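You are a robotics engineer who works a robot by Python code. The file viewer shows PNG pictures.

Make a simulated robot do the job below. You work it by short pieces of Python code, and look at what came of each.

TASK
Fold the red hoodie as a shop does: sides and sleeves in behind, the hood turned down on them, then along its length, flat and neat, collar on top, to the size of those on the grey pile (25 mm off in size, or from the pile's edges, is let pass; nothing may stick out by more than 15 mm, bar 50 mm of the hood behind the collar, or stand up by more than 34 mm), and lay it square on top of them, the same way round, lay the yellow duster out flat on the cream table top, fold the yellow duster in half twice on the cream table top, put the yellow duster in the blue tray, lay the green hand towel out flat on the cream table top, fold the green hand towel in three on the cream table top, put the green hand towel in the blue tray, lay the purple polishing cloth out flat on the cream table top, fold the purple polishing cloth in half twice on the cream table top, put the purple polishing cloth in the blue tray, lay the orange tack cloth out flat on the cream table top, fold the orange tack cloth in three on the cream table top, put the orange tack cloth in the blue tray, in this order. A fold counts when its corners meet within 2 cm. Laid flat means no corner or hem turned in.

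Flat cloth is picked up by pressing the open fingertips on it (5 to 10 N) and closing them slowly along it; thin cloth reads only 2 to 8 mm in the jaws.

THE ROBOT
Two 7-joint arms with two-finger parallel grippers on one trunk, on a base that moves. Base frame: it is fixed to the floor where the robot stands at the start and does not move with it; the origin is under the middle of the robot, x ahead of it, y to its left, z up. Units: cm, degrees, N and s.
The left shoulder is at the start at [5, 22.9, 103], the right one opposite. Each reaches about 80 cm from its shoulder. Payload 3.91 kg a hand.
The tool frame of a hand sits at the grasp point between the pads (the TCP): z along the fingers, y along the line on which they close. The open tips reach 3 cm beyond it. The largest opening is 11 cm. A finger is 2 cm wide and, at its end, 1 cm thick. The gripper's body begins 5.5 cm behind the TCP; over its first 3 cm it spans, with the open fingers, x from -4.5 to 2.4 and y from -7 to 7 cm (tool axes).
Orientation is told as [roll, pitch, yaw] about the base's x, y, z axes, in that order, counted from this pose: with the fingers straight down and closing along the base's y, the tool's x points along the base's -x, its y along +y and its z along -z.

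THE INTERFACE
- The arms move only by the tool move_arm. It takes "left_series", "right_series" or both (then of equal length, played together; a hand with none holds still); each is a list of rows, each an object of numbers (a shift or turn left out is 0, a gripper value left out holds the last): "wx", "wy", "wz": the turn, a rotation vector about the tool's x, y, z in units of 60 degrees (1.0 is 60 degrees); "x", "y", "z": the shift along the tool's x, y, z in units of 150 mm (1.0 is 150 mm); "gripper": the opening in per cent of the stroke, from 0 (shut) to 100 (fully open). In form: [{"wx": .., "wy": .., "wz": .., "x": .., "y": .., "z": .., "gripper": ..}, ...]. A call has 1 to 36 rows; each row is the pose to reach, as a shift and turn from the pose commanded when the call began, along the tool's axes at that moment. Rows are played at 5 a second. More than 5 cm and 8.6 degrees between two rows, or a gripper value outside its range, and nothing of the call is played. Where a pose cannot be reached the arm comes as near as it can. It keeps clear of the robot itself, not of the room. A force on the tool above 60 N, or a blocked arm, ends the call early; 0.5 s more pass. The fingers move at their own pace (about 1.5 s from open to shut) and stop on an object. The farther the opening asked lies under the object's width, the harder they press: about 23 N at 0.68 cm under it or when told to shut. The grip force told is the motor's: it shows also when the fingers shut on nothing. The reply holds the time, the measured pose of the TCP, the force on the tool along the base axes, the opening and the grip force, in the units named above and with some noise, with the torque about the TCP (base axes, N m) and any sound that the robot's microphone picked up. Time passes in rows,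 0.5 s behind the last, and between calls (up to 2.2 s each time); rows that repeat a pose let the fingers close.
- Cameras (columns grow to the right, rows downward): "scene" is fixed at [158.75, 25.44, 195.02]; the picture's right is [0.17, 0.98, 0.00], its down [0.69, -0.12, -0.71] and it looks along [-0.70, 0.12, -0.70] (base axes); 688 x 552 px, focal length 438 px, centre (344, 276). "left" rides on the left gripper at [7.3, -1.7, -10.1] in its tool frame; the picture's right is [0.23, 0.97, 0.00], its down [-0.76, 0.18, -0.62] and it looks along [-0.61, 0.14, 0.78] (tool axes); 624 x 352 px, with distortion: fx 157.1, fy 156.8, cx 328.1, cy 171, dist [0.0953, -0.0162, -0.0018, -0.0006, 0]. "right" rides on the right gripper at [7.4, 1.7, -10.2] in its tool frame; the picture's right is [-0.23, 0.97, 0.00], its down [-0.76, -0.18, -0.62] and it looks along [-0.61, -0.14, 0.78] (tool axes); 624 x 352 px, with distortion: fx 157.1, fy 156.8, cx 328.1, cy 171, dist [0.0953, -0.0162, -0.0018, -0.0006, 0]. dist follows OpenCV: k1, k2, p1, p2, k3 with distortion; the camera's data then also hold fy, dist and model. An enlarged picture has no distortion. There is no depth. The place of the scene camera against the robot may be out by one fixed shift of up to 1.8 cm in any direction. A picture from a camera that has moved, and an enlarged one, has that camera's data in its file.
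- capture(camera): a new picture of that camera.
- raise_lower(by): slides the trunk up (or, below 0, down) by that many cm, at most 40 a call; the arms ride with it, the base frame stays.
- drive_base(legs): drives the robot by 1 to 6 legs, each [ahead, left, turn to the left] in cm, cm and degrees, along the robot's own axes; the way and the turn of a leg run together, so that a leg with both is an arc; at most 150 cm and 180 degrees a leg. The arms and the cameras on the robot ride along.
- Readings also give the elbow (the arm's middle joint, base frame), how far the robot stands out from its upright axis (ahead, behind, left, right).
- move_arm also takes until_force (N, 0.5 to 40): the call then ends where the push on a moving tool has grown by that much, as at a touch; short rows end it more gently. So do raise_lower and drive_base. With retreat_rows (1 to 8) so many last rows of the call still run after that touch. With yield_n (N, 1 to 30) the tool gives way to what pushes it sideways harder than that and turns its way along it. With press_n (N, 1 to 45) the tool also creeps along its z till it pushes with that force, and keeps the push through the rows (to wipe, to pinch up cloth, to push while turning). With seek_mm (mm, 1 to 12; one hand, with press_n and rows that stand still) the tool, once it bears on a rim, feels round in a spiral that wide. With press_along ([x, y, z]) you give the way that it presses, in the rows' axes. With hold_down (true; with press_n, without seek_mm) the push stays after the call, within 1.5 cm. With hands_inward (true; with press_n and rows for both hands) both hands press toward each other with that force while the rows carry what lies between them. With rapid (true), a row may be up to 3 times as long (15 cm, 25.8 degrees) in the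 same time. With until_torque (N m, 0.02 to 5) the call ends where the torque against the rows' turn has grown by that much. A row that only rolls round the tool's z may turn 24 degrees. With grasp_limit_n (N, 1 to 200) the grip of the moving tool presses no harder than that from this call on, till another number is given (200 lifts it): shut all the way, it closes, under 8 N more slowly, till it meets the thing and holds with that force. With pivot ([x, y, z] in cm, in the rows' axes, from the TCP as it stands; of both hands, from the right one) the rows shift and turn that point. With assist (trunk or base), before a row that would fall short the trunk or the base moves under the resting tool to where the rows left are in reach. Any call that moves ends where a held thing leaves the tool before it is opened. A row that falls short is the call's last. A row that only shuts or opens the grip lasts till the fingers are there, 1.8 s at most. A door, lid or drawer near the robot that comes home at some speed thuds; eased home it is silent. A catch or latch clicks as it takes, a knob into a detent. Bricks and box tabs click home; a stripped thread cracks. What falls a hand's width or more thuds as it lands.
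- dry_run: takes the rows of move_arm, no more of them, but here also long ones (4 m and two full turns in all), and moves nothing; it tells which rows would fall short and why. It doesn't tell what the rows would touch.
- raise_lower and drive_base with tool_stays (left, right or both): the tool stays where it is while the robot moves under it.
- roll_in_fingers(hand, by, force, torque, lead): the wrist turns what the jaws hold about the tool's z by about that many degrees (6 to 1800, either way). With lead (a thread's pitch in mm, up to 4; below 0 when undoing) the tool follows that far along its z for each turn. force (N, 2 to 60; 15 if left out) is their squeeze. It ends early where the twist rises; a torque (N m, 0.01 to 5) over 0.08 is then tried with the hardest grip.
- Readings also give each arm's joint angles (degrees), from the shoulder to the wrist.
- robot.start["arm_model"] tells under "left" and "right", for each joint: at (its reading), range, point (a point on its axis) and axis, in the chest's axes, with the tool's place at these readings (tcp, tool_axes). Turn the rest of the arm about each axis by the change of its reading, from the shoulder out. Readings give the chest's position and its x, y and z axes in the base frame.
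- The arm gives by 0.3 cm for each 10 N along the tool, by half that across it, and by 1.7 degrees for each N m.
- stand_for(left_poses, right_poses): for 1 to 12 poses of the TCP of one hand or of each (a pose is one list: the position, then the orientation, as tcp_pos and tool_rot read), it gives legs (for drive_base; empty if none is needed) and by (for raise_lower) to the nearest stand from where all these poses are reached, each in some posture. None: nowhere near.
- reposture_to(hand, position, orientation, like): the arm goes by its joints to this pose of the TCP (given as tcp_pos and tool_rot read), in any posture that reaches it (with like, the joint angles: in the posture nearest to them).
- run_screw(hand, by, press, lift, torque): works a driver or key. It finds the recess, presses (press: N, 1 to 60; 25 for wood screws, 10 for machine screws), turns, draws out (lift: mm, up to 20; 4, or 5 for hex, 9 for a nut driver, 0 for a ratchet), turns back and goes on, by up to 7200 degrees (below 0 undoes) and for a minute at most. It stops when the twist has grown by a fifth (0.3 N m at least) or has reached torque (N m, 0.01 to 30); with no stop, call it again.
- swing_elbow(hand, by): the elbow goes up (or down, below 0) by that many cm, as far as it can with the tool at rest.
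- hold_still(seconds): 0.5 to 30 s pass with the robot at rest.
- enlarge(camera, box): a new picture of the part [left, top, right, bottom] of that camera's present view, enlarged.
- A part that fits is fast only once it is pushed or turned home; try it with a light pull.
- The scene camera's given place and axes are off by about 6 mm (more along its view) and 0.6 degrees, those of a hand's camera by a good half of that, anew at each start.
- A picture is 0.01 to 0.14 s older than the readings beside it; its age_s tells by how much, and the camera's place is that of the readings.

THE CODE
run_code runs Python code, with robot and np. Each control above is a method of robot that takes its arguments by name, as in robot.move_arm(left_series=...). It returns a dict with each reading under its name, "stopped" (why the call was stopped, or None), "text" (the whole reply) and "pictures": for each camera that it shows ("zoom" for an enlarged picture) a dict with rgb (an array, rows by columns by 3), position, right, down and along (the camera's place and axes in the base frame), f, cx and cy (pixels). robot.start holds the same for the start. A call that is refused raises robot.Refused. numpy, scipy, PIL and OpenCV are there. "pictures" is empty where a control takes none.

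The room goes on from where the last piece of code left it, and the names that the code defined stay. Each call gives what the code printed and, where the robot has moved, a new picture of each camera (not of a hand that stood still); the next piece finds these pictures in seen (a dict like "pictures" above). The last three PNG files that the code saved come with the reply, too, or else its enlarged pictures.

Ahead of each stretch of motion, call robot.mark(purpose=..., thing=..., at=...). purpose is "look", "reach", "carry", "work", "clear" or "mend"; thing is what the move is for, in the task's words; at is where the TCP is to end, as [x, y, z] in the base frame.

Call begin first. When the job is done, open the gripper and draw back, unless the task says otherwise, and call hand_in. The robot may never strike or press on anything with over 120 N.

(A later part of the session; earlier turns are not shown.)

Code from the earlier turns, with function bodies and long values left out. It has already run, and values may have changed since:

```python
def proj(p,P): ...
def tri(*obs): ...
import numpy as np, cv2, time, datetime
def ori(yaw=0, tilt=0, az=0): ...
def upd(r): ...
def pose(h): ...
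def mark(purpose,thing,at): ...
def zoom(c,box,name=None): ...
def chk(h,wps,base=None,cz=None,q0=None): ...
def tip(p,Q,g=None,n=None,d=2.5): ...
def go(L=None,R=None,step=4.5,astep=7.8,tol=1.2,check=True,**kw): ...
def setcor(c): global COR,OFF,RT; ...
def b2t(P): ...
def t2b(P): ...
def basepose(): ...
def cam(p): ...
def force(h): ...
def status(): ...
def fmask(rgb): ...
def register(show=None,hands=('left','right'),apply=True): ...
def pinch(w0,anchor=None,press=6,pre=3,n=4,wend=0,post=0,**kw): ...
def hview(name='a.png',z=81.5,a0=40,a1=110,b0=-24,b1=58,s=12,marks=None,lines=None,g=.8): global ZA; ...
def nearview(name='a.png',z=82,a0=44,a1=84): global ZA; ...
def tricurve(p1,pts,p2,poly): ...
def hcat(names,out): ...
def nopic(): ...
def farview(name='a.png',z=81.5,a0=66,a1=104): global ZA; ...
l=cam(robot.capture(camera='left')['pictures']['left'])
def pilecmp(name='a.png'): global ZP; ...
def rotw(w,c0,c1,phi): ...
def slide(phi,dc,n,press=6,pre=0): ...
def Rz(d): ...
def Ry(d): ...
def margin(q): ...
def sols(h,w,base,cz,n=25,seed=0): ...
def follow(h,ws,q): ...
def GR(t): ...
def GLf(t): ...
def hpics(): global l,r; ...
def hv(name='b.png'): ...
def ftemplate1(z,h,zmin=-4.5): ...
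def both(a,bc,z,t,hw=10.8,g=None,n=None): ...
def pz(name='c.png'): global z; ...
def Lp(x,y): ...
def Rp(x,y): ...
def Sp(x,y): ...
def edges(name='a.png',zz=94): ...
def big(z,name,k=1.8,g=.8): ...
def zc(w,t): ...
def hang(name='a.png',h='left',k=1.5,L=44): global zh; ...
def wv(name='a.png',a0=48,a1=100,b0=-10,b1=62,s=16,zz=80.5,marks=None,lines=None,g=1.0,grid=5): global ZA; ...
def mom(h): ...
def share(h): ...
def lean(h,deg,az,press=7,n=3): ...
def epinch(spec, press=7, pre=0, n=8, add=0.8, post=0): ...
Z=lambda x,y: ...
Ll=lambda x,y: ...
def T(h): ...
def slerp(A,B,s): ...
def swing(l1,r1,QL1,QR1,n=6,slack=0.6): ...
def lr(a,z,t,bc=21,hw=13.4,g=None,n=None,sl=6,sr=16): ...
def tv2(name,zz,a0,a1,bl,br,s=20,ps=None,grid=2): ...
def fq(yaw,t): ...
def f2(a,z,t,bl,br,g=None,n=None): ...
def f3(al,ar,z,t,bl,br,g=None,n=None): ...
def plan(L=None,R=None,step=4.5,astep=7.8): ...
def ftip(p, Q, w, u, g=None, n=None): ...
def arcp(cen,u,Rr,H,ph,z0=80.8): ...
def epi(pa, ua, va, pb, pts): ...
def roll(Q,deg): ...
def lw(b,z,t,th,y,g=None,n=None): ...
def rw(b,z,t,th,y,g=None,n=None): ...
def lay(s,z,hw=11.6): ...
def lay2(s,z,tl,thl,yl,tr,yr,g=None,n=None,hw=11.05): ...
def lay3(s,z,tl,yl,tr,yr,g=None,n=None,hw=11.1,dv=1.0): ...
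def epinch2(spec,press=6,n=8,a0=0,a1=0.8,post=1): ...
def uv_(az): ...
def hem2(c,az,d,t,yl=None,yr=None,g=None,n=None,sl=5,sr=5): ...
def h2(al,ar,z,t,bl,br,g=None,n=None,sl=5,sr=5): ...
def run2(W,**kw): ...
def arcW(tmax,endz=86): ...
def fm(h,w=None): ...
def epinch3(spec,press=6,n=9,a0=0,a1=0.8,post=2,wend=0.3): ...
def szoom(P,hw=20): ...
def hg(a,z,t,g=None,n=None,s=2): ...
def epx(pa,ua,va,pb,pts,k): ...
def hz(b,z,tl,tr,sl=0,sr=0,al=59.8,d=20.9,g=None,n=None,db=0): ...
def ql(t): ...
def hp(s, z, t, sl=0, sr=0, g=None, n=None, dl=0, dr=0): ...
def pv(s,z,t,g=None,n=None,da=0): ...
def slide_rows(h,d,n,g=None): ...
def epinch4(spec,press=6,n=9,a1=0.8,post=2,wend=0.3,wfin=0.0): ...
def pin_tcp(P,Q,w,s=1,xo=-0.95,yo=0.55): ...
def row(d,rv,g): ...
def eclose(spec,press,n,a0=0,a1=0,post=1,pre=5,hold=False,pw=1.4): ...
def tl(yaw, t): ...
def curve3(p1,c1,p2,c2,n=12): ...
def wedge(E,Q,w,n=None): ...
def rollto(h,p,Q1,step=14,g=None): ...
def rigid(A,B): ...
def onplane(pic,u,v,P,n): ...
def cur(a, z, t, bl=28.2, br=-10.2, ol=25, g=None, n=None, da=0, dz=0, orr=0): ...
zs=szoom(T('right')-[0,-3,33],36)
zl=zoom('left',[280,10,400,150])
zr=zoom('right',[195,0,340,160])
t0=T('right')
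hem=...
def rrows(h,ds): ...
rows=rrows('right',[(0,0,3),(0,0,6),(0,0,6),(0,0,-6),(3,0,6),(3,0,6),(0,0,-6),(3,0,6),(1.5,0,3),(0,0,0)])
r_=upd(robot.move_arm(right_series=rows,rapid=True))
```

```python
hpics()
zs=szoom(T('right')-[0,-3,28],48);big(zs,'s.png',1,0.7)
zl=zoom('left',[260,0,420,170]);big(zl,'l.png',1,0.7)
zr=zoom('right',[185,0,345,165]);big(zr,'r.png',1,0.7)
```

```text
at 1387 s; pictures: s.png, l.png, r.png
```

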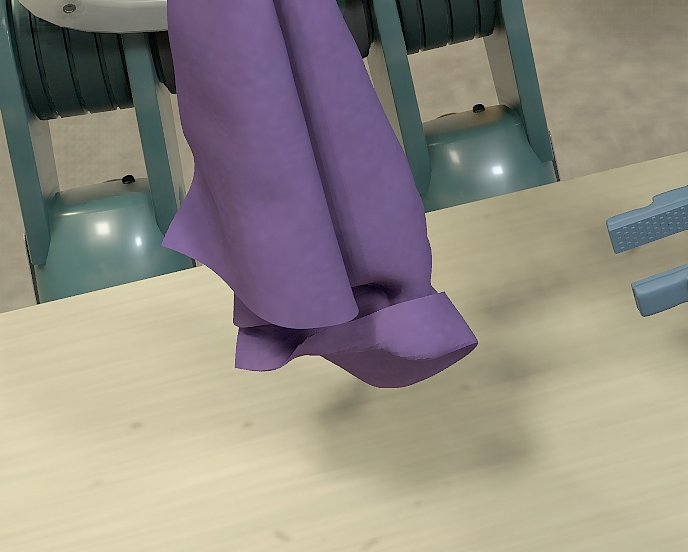

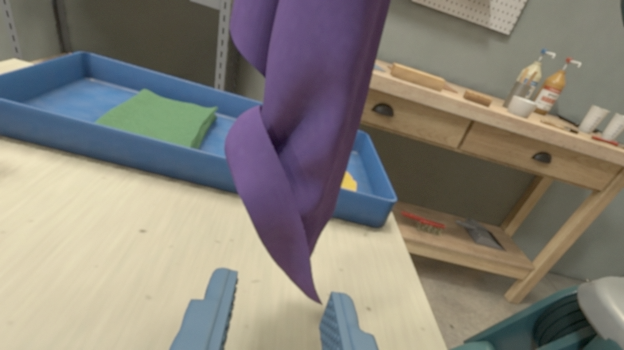

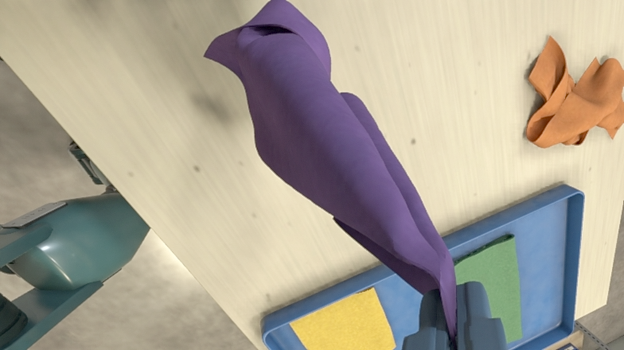

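```python
print('B',tri((zr,204,56),(zl,320,303)))
zr2=zoom('right',[195,10,275,70]);big(zr2,'r.png',2,0.7)
zl2=zoom('left',[300,55,380,150]);big(zl2,'l.png',2,0.6)
zs2=szoom([67,9,95],22);big(zs2,'s.png',2,0.6)
```

```text
B (array([62.79306951, 11.44944813, 85.93034118]), [0.53, 0.53])
at 1388 s; pictures: r.png, l.png, s.png
```

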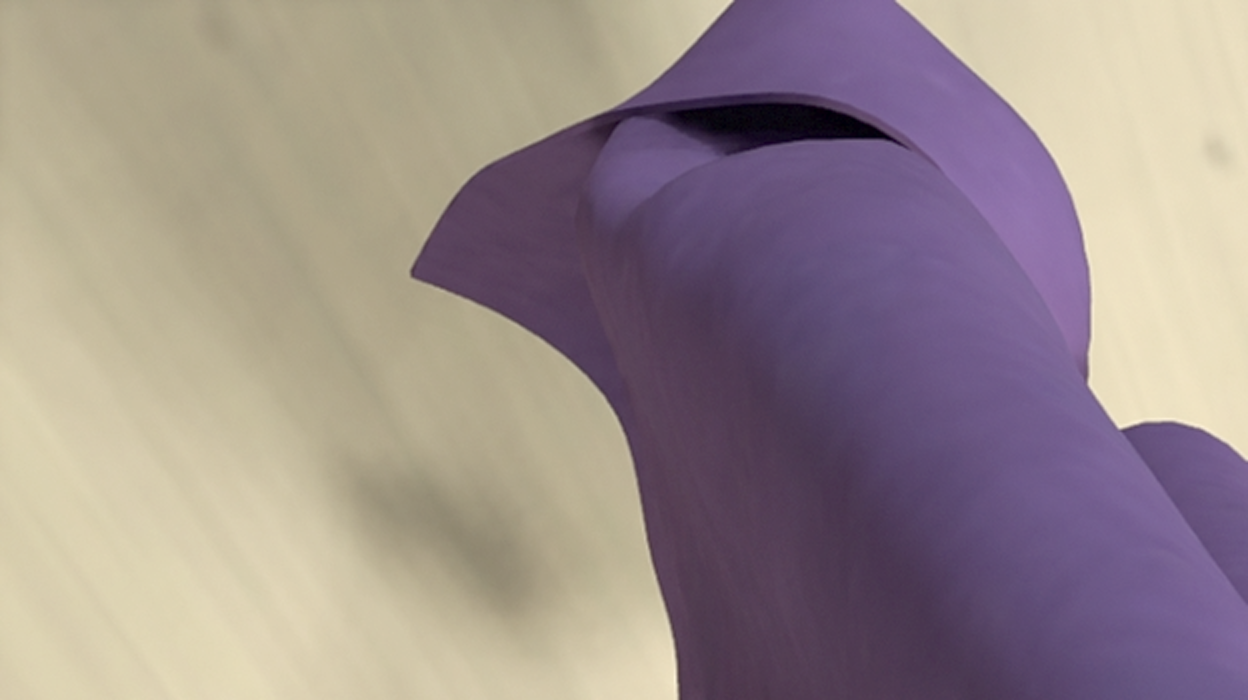

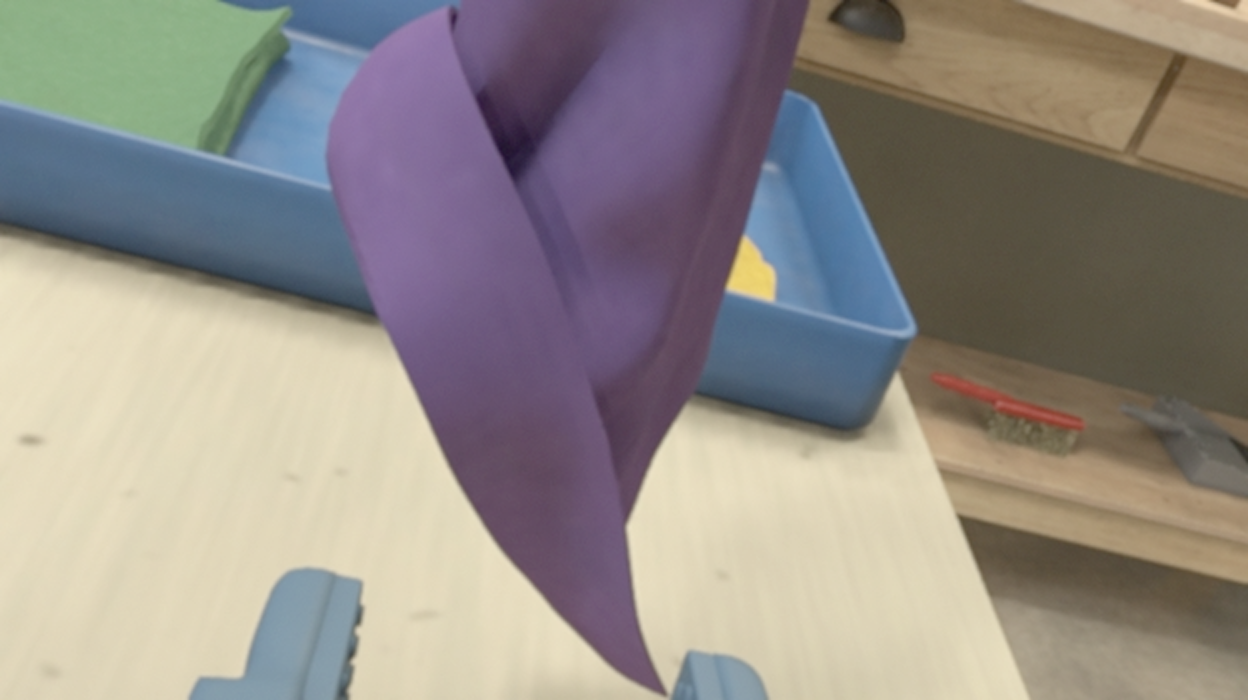

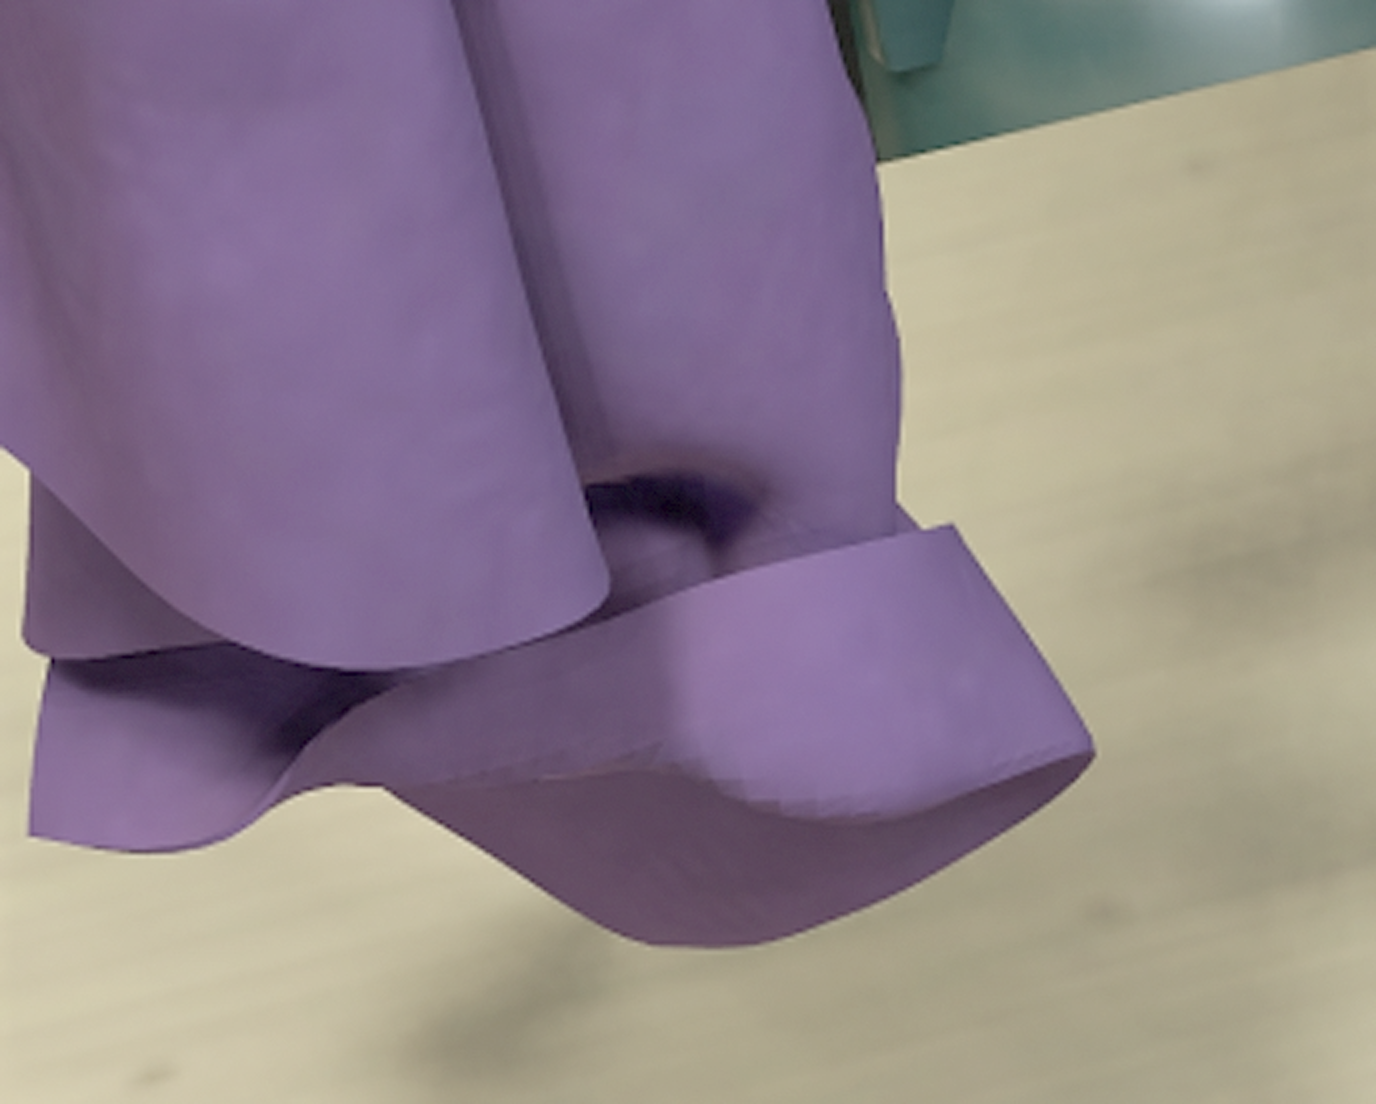

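```python
def spin(yaw,t,az): return ori(yaw,t,az)
WR=[tip((67.5,6,128),ori(-150,28,-15)),tip((67,7,129),ori(-210,29,-5)),tip((66.5,8,129.5),ori(-262,30,0))]
chk('right',WR)
mark('mend','purple polishing cloth',WR[-1][0])
go(R=WR,L=[tip((69,26,93),ori(90,82,-90),4)],astep=8)
status()
```

```text
r [ 66.   6. 130.] [ 154   10 -107   89  -55   89   37] err 0.0 elbow [ 45. -19. 144.]
r [ 66.   7. 131.] [ 164    9 -117   91  -44   78   92] err 0.0 elbow [ 41. -18. 146.]
r [ 65.   8. 132.] [ 167    8 -118   91  -41   74  144] err 0.0 elbow [ 40. -17. 146.]
L tip [69.1 26.1 92.9] z [-0.   -0.99 -0.14] y [-1.  0.  0.] w 3.98 F [ 1.  -0.3 -0.1] q [52, 70, -80, 96, -11, 59, -114]
R tip [ 66.5   8.2 129.6] z [ 0.5   0.   -0.87] y [-0.86 -0.14 -0.49] w 0.21 F [-0.1 -0.3  0. ] q [156, 12, -104, 90, -54, 84, 152]
base [27.6  8.8 -2.6] chest 116.44 t 1392.9 | 14:59
at 1393 s; pictures: scene, right, left
```

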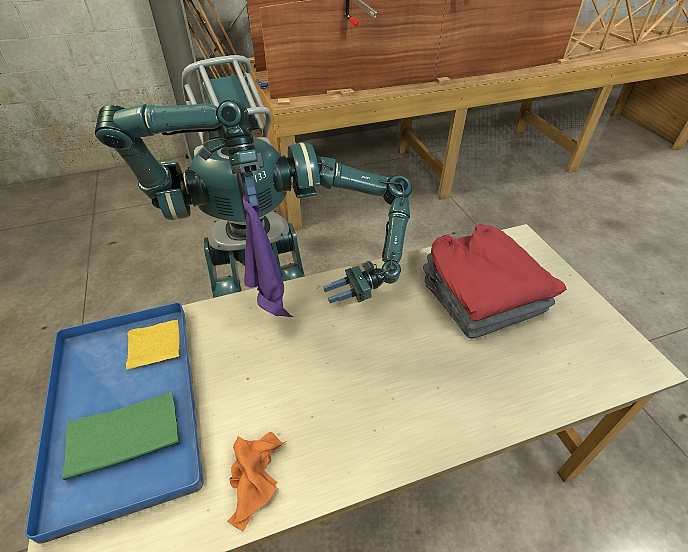

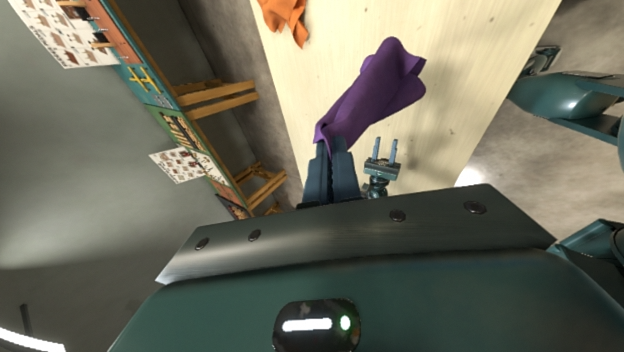

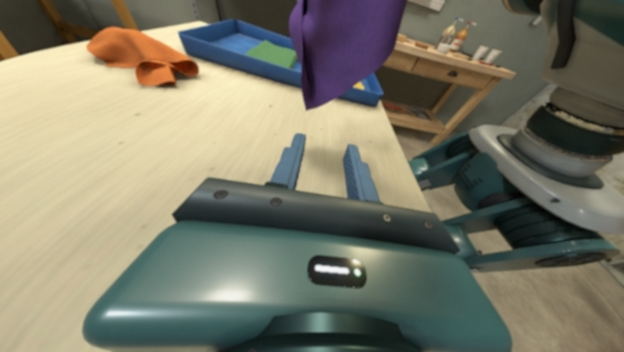

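```python
hpics()
zs=szoom(T('right')-[0,0,32],40);big(zs,'s.png',2,0.7)
zl=zoom('left',[250,10,400,150]);big(zl,'l.png',2,0.7)
```

```text
at 1395 s; pictures: s.png, l.png
```

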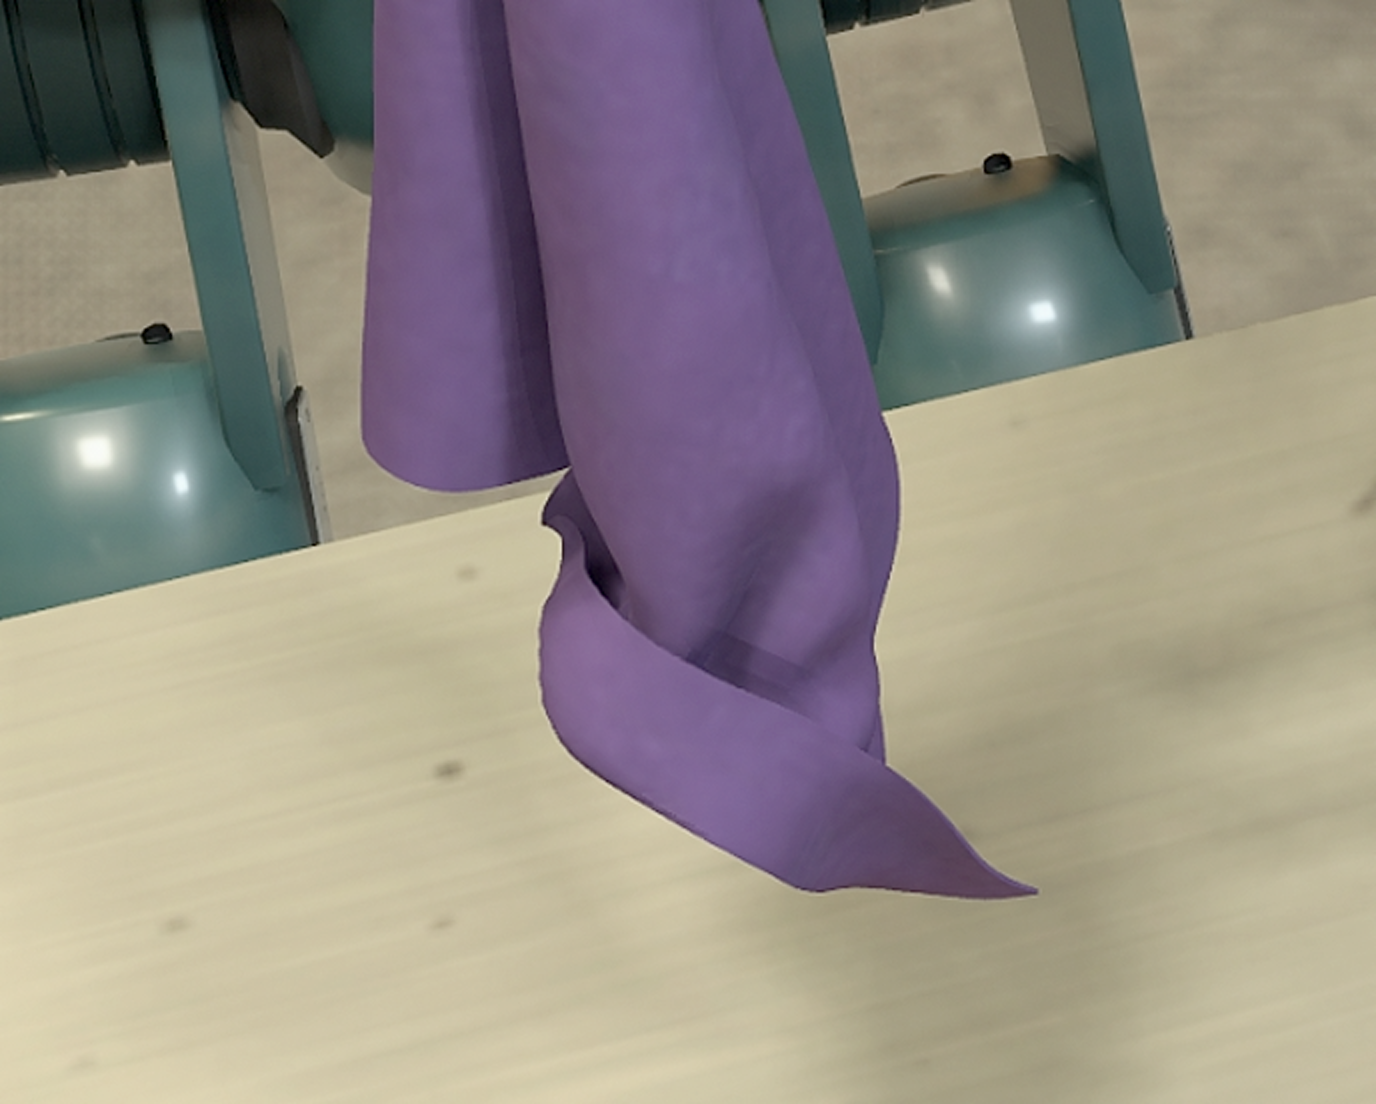

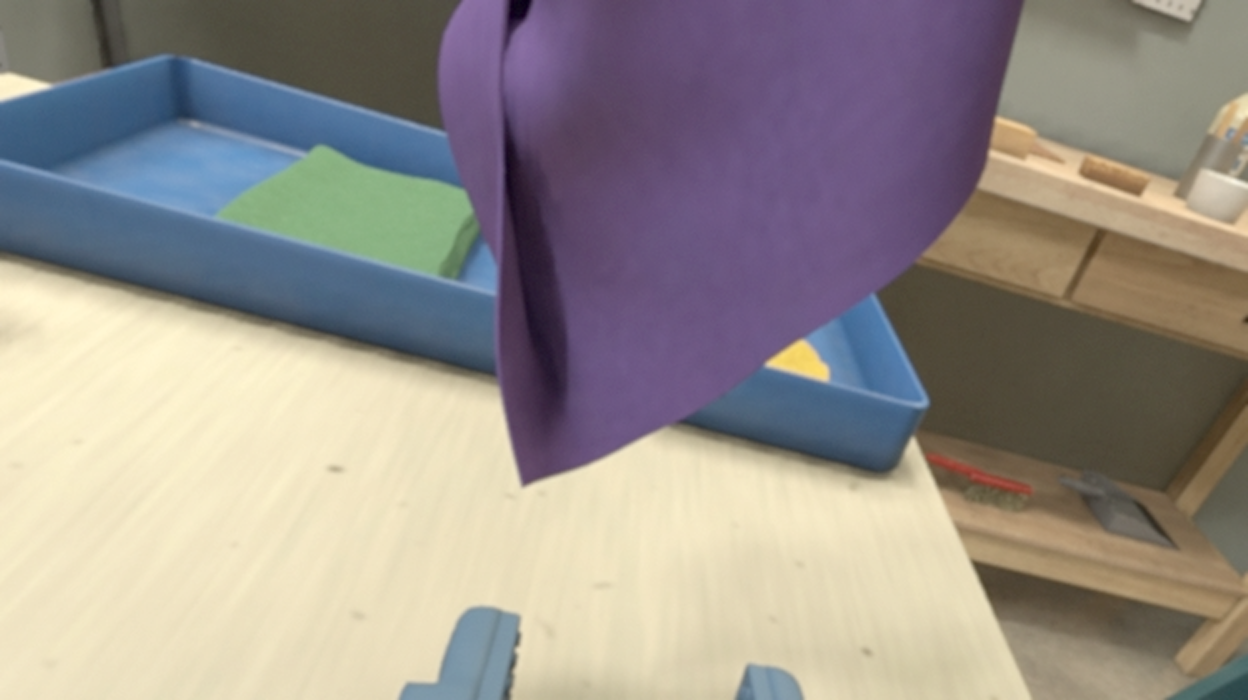

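```python
B,res=tri((zs,1038/2,891/2),(zl,524/2,486/2));print(B,res,np.linalg.norm(B-T('right')))
h2_=curve3(zs,np.array([(1038,891),(990,865),(940,815),(885,765),(800,715)])/2,zl,np.array([(524,486),(510,430),(497,370),(497,280),(502,150),(502,0)])/2,5);print((h2_[:,:3]-B).round(1),h2_[:,3].round(1))
h1_=curve3(zl,np.array([(524,486),(600,458),(680,420),(770,360)])/2,zs,np.array([(1038,891),(990,897),(900,888),(850,886),(810,888)])/2,4);print((h1_[:,:3]-B).round(1),h1_[:,3].round(1))
```

```text
[72.15793453 14.04242889 90.13710571] [0.09, 0.09] 40.262485615385366
[[ 0.4 -0.1  0.6]
 [ 1.5 -1.5  3.7]
 [ 1.8 -2.6  6.2]
 [ 2.2 -3.7  8.6]
 [ 2.2 -4.8  9.7]] [0.  0.  0.  0.  0.3]
[[ 0.   0.   0. ]
 [-2.3 -4.6 -0.6]
 [-3.6 -5.   0.2]
 [-4.4 -5.   1.4]] [0.1 0.  1.4 2.8]
at 1395 s; pictures: none, as the robot has not moved
```

```python
def frame(z,x):
    z=np.array(z,float);z/=np.linalg.norm(z);x=np.array(x,float);x-=z*(x@z);x/=np.linalg.norm(x)
    return np.c_[x,np.cross(z,x),z]
QL=frame([np.cos(np.radians(-110)),np.sin(np.radians(-110)),-0.05],[0.26,-0.3,0.9])
pg=np.array([71.7,12.2,91.2])
W=[tip(pg-QL[:,2]*6,QL,4),tip(pg,QL)]
chk('left',W)
mark('mend','purple polishing cloth',W[-1][0])
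go(L=W[:1]);status();hpics()
l2=zoom('left',[270,50,390,170]);big(l2,'l.png',2,0.6);print(proj(l2,B)*2)
zs2=szoom(B,22);big(zs2,'s.png',1,0.7);print(proj(zs2,B))
```

```text
l [75. 20. 92.] [ 62  42 -88  66 -12  80 -92] err 0.0 elbow [ 56.  50. 105.]
l [73. 15. 91.] [ 61  39 -88  74 -13  71 -92] err 0.0 elbow [ 57.  49. 104.]
L tip [73.7 17.8 91.7] z [-0.34 -0.94 -0.05] y [-0.88  0.3   0.36] w 3.98 F [-0.4  0.6  0.4] q [61, 42, -87, 65, -13, 81, -92]
R tip [ 66.5   8.2 129.6] z [ 0.5   0.   -0.87] y [-0.86 -0.14 -0.49] w 0.21 F [-0.4  0.3 -0.1] q [156, 12, -105, 90, -54, 83, 152]
base [27.6  8.8 -2.6] chest 116.44 t 1396.1 | 15:00
[589.18045987 518.47394251]
[345.34206449 287.41160122]
at 1397 s; pictures: scene, left, l.png, s.png
```

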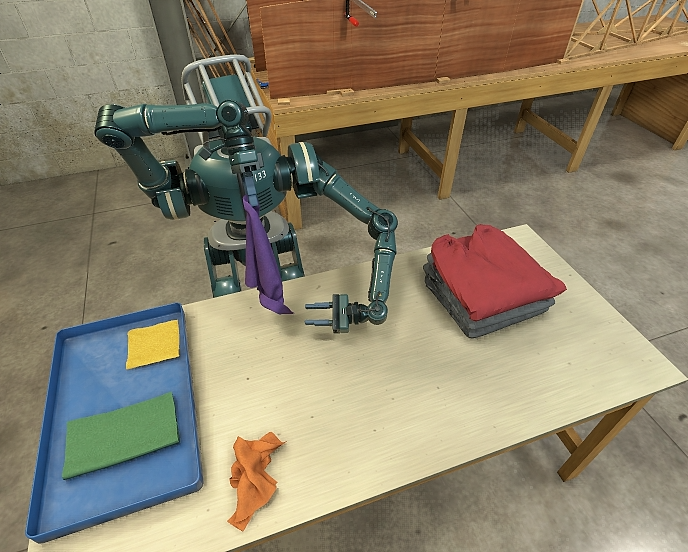

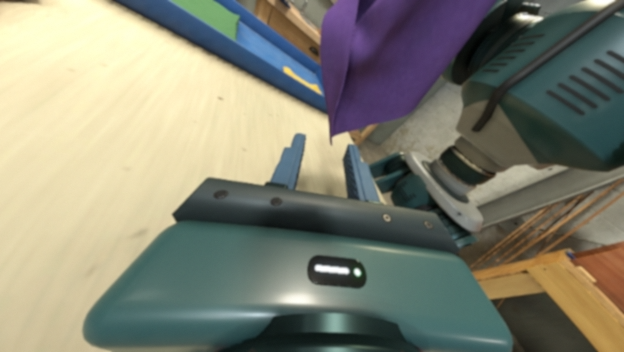

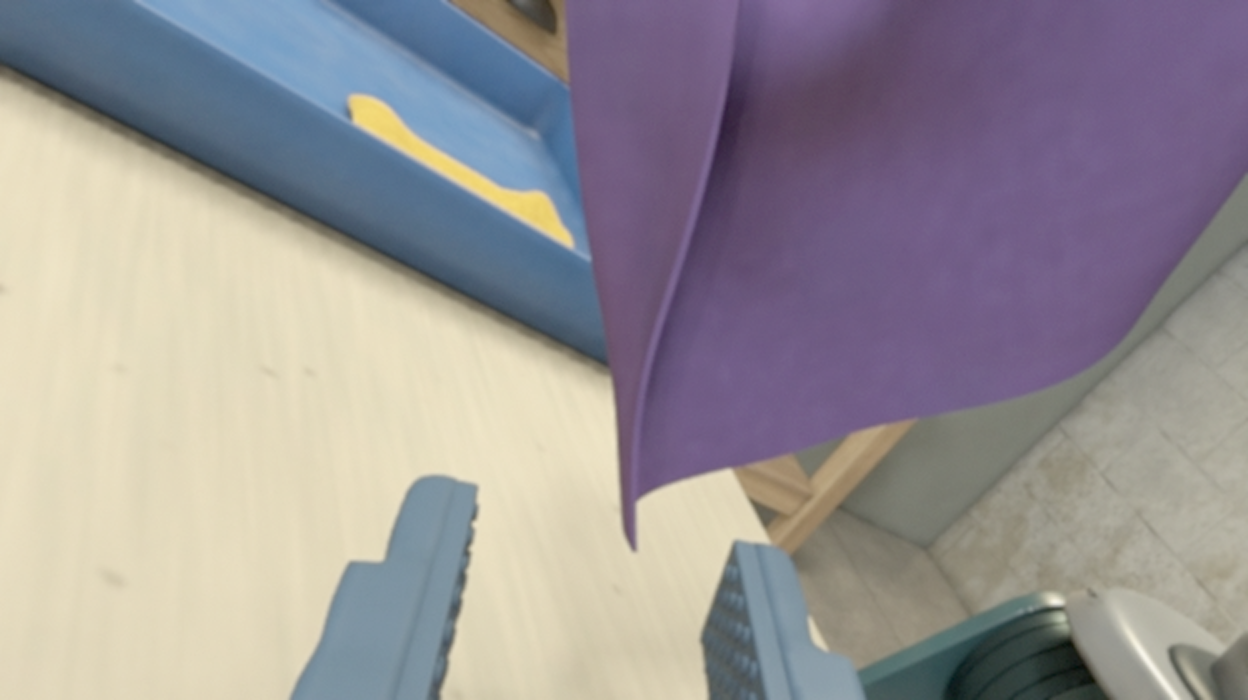

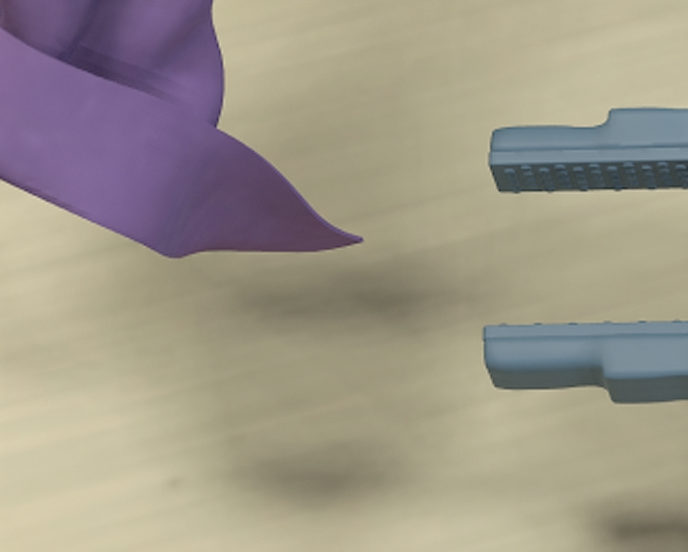

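```python
l2=zoom('left',[270,50,390,170]);big(l2,'l.png',1,0.6)
zs2=szoom(B,22);big(zs2,'s.png',1,0.7)
```

```text
at 1397 s; pictures: l.png, s.png
```

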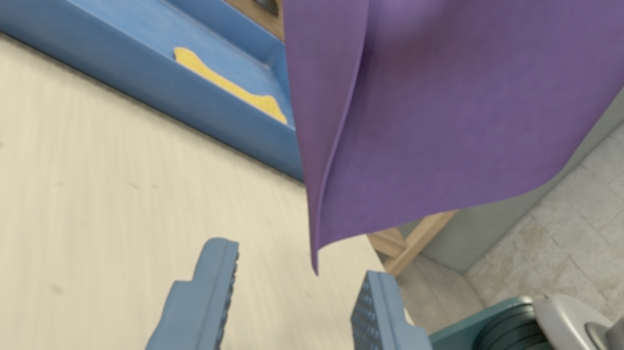

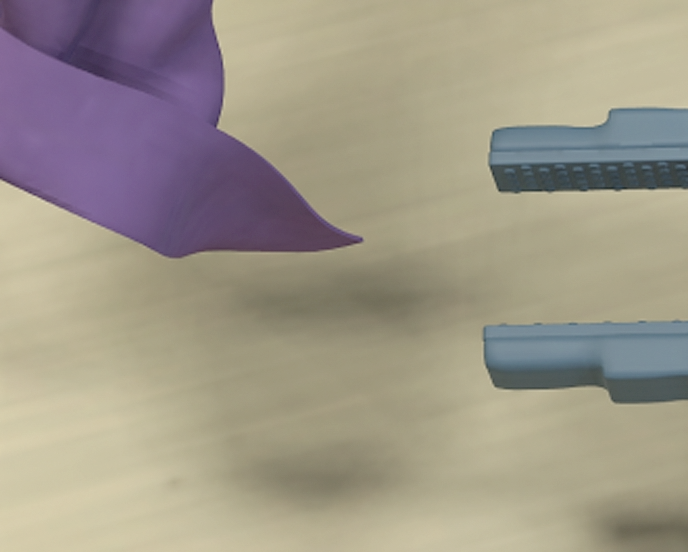

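```python
B2,res=tri((zs2,362,240),(l2,317,275));print(B2,res)
p,Q=pose('left');print('in tool',Q.T@(B2-p))
Bm=(B2*2+B)/3
tcp=Bm-QL@np.array([-0.9,0,0.9])
go(L=[(tcp,QL,4,None),(None,None,0,8)],step=2.5)
status();hpics()
l2=zoom('left',[270,60,390,190]);big(l2,'l.png',2,0.6)
zs2=szoom(B,22);big(zs2,'s.png',1,0.7)
```

```text
[71.21962861 14.74106369 90.35179738] [0.18, 0.18]
in tool [-1.57351911  0.79512798  6.28067353]
L tip [71.4 12.9 90.8] z [-0.34 -0.94 -0.05] y [-0.89  0.3   0.35] w 0.2 F [ 0.8 -1.3 -0.4] q [60, 40, -88, 73, -12, 71, -93]
R tip [ 66.5   8.2 129.6] z [ 0.5   0.   -0.87] y [-0.86 -0.14 -0.49] w 0.21 F [-0.3  0.2 -0.1] q [156, 12, -105, 90, -54, 83, 152]
base [27.6  8.8 -2.6] chest 116.46 t 1400.1 | 15:01
at 1400 s; pictures: scene, left, l.png, s.png
```

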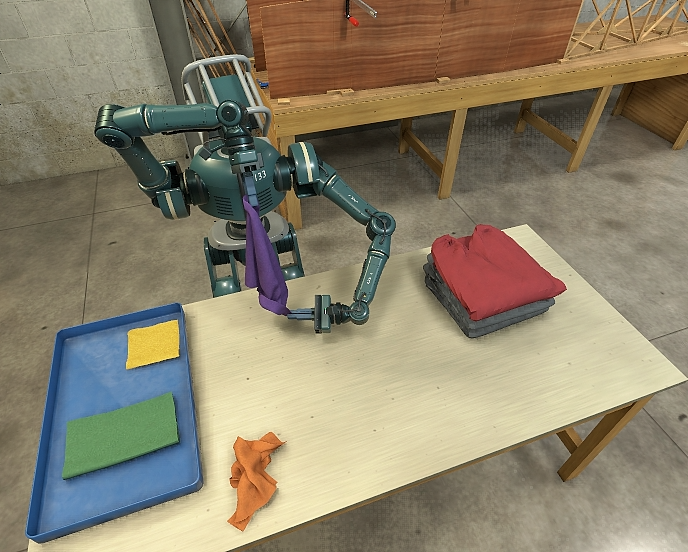

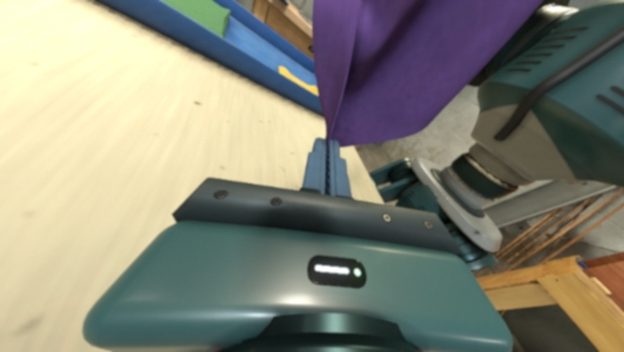

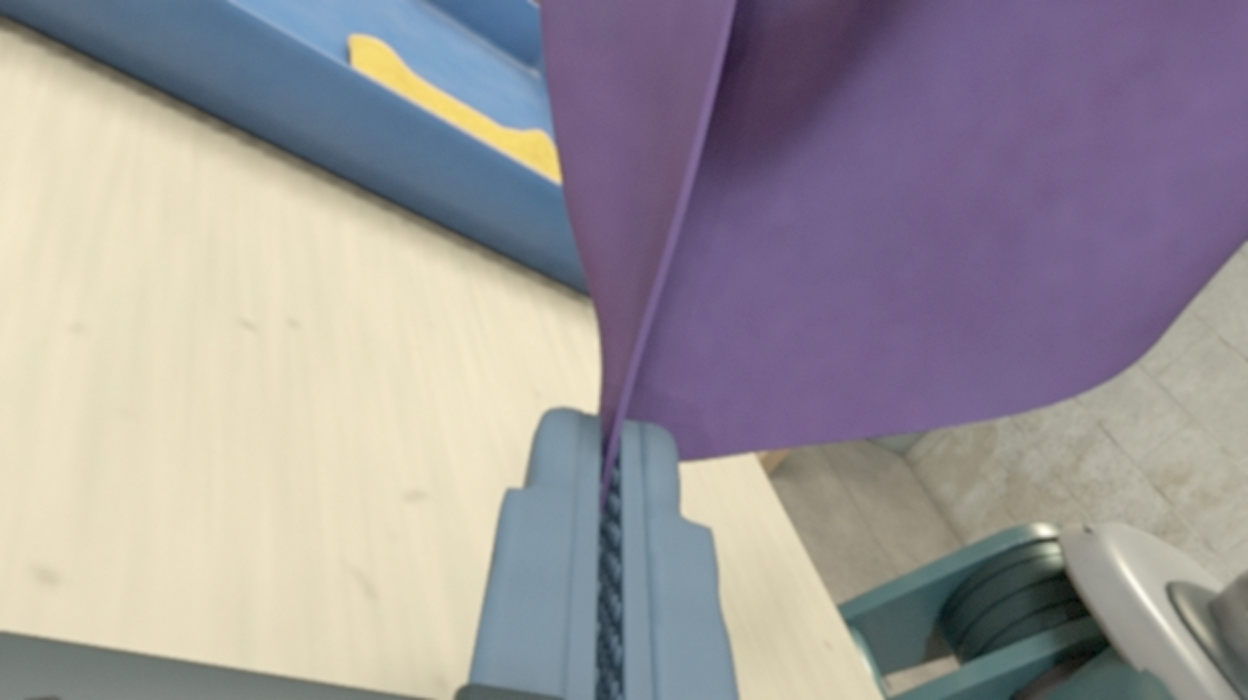

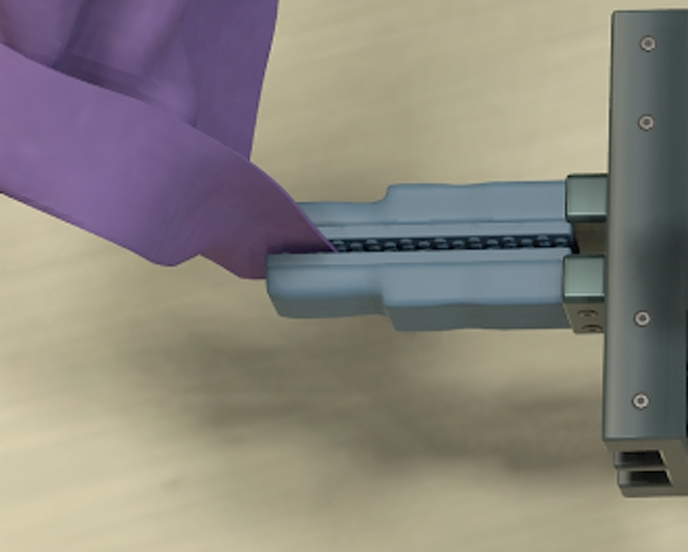

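```python
mark('mend','purple polishing cloth',[68,12,129])
WL=[tip((70,22,101),ori(100,75,-90)),tip((69,26,112),ori(135,55,-90))]
WR=[tip((67,-3,123),ori(-220,30,30)),tip((67,-11,112),ori(-175,40,70))]
WL2=[tip((68.5,23,118),ori(150,42,-80)),tip((68,16,125),ori(170,28,-50)),tip((68,12,127.5),ori(185,24,-20))]
WR2=[tip((67,-13,110),ori(-160,45,80),3.5),tip((67,-15,103),ori(-125,60,88),3.5),tip((68,-11,96),ori(-90,78,90),4)]
q=chk('left',WL+WL2);q=chk('right',WR+WR2)
go(L=WL,R=WR,astep=8)
status();hpics()
zs=szoom([68,8,102],70);big(zs,'s.png',1,0.8)
```

```text
l [ 70.  24. 102.] [ 70  72 -84 108 -21  50 -82] err 0.0 elbow [ 46.  60. 113.]
l [ 69.  28. 113.] [ 96  75 -82 111 -40  68 -10] err 0.0 elbow [ 45.  60. 118.]
l [ 68.  25. 120.] [112  66 -82 113 -52  74  25] err 0.0 elbow [ 48.  58. 122.]
l [ 67.  17. 127.] [132  43 -87 106 -61  84  63] err 0.0 elbow [ 52.  50. 133.]
l [ 67.  12. 130.] [141  27 -92  97 -62  91  81] err 0.0 elbow [ 53.  43. 138.]
r [ 66.  -4. 125.] [ 145   44 -103  114  -62   75  108] err 0.0 elbow [ 45. -35. 136.]
r [ 66. -13. 114.] [ 125   72 -105  120  -55   64   38] err 0.0 elbow [ 40. -44. 123.]
r [ 67. -15. 112.] [ 118   75 -105  114  -46   66   12] err 0.0 elbow [ 39. -44. 121.]
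r [ 67. -17. 104.] [ 100   78 -106  107  -30   63  -49] err 0.0 elbow [ 39. -45. 117.]
r [ 68. -13.  97.] [  73   69  -98   97  -10   60 -110] err 0.0 elbow [ 43. -43. 112.]
L tip [ 69.1  26.  111.9] z [-0.   -0.82 -0.58] y [-0.71 -0.4   0.58] w 0.2 F [ 0.3  0.8 -0.4] q [100, 75, -86, 110, -39, 68, -12]
R tip [ 66.8 -11.2 112.2] z [ 0.22  0.61 -0.76] y [ 0.16 -0.8  -0.58] w 0.21 F [ 0.1  0.3 -0.7] q [119, 72, -99, 120, -56, 66, 39]
base [27.6  8.8 -2.6] chest 116.73 t 1403.2 | 15:01
at 1404 s; pictures: scene, right, left, s.png
```

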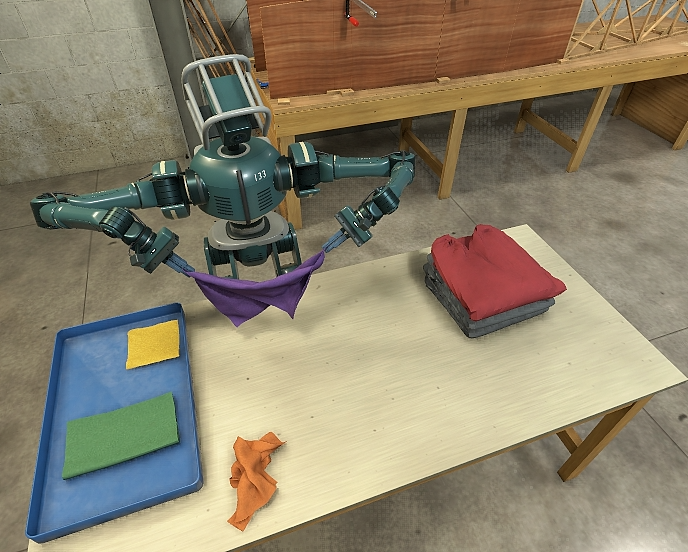

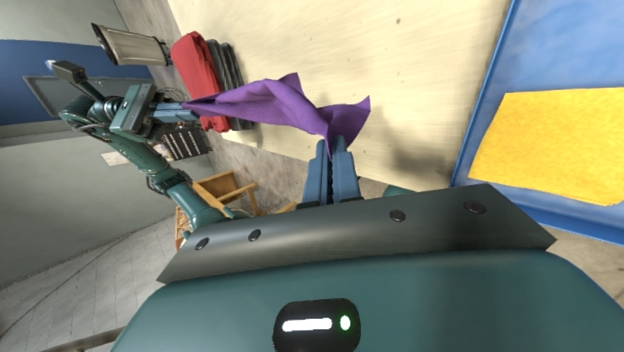

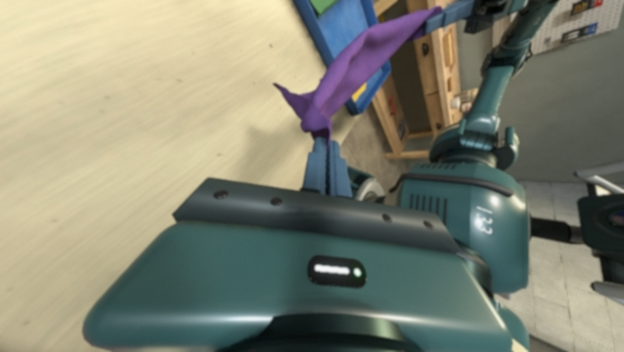

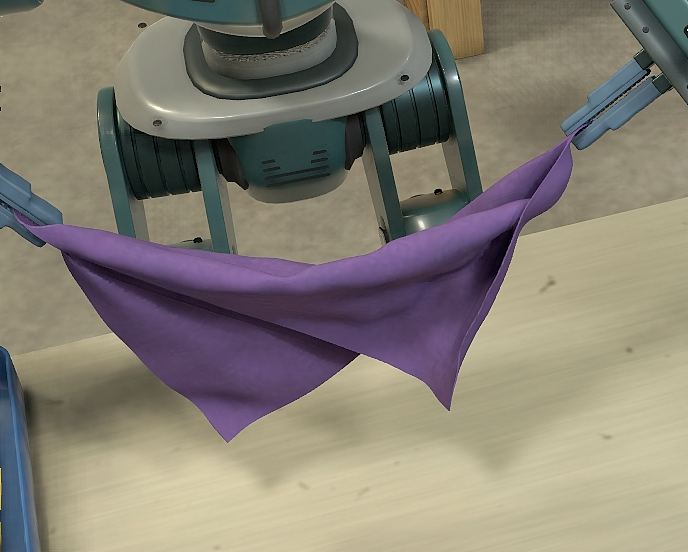

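```python
go(L=WL2,R=WR2,astep=8)
status()
```

```text
L tip [ 68.   12.  127.7] z [ 0.38 -0.14 -0.91] y [ 0.05 -0.98  0.17] w 0.2 F [-0.4  0.5 -0.3] q [141, 27, -92, 96, -62, 91, 80]
R tip [ 68.1 -11.2  95.8] z [ 0.    0.98 -0.22] y [ 1.   -0.01  0.  ] w 4.0 F [ 0.   0.3 -0.3] q [72, 69, -97, 97, -12, 60, -108]
base [27.6  8.8 -2.6] chest 116.29 t 1407.8 | 15:02
at 1408 s; pictures: scene, right, left
```

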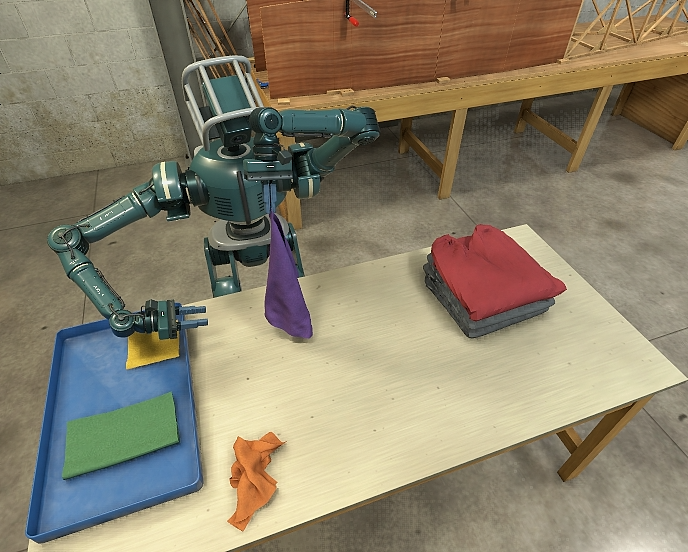

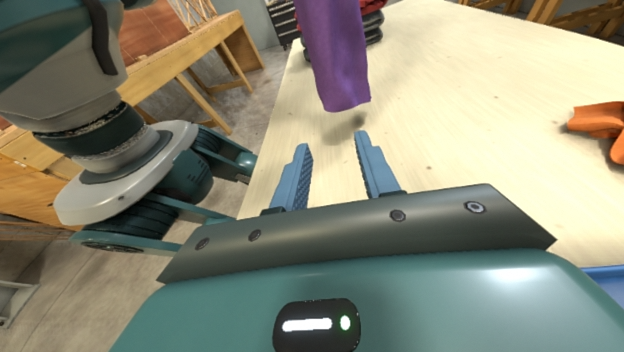

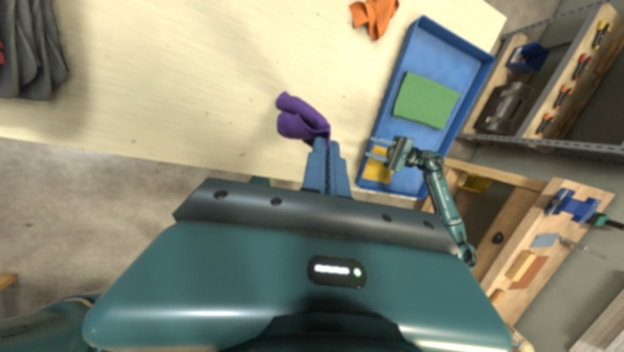

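```python
hpics()
zs=szoom(T('left')-[0,0,22],62);big(zs,'s.png',2,0.7)
zr=zoom('right',[230,0,420,150]);big(zr,'r.png',2,0.7)
zl=zoom('left',[230,40,440,200]);big(zl,'l.png',2,0.7)
```

```text
at 1410 s; pictures: s.png, r.png, l.png
```

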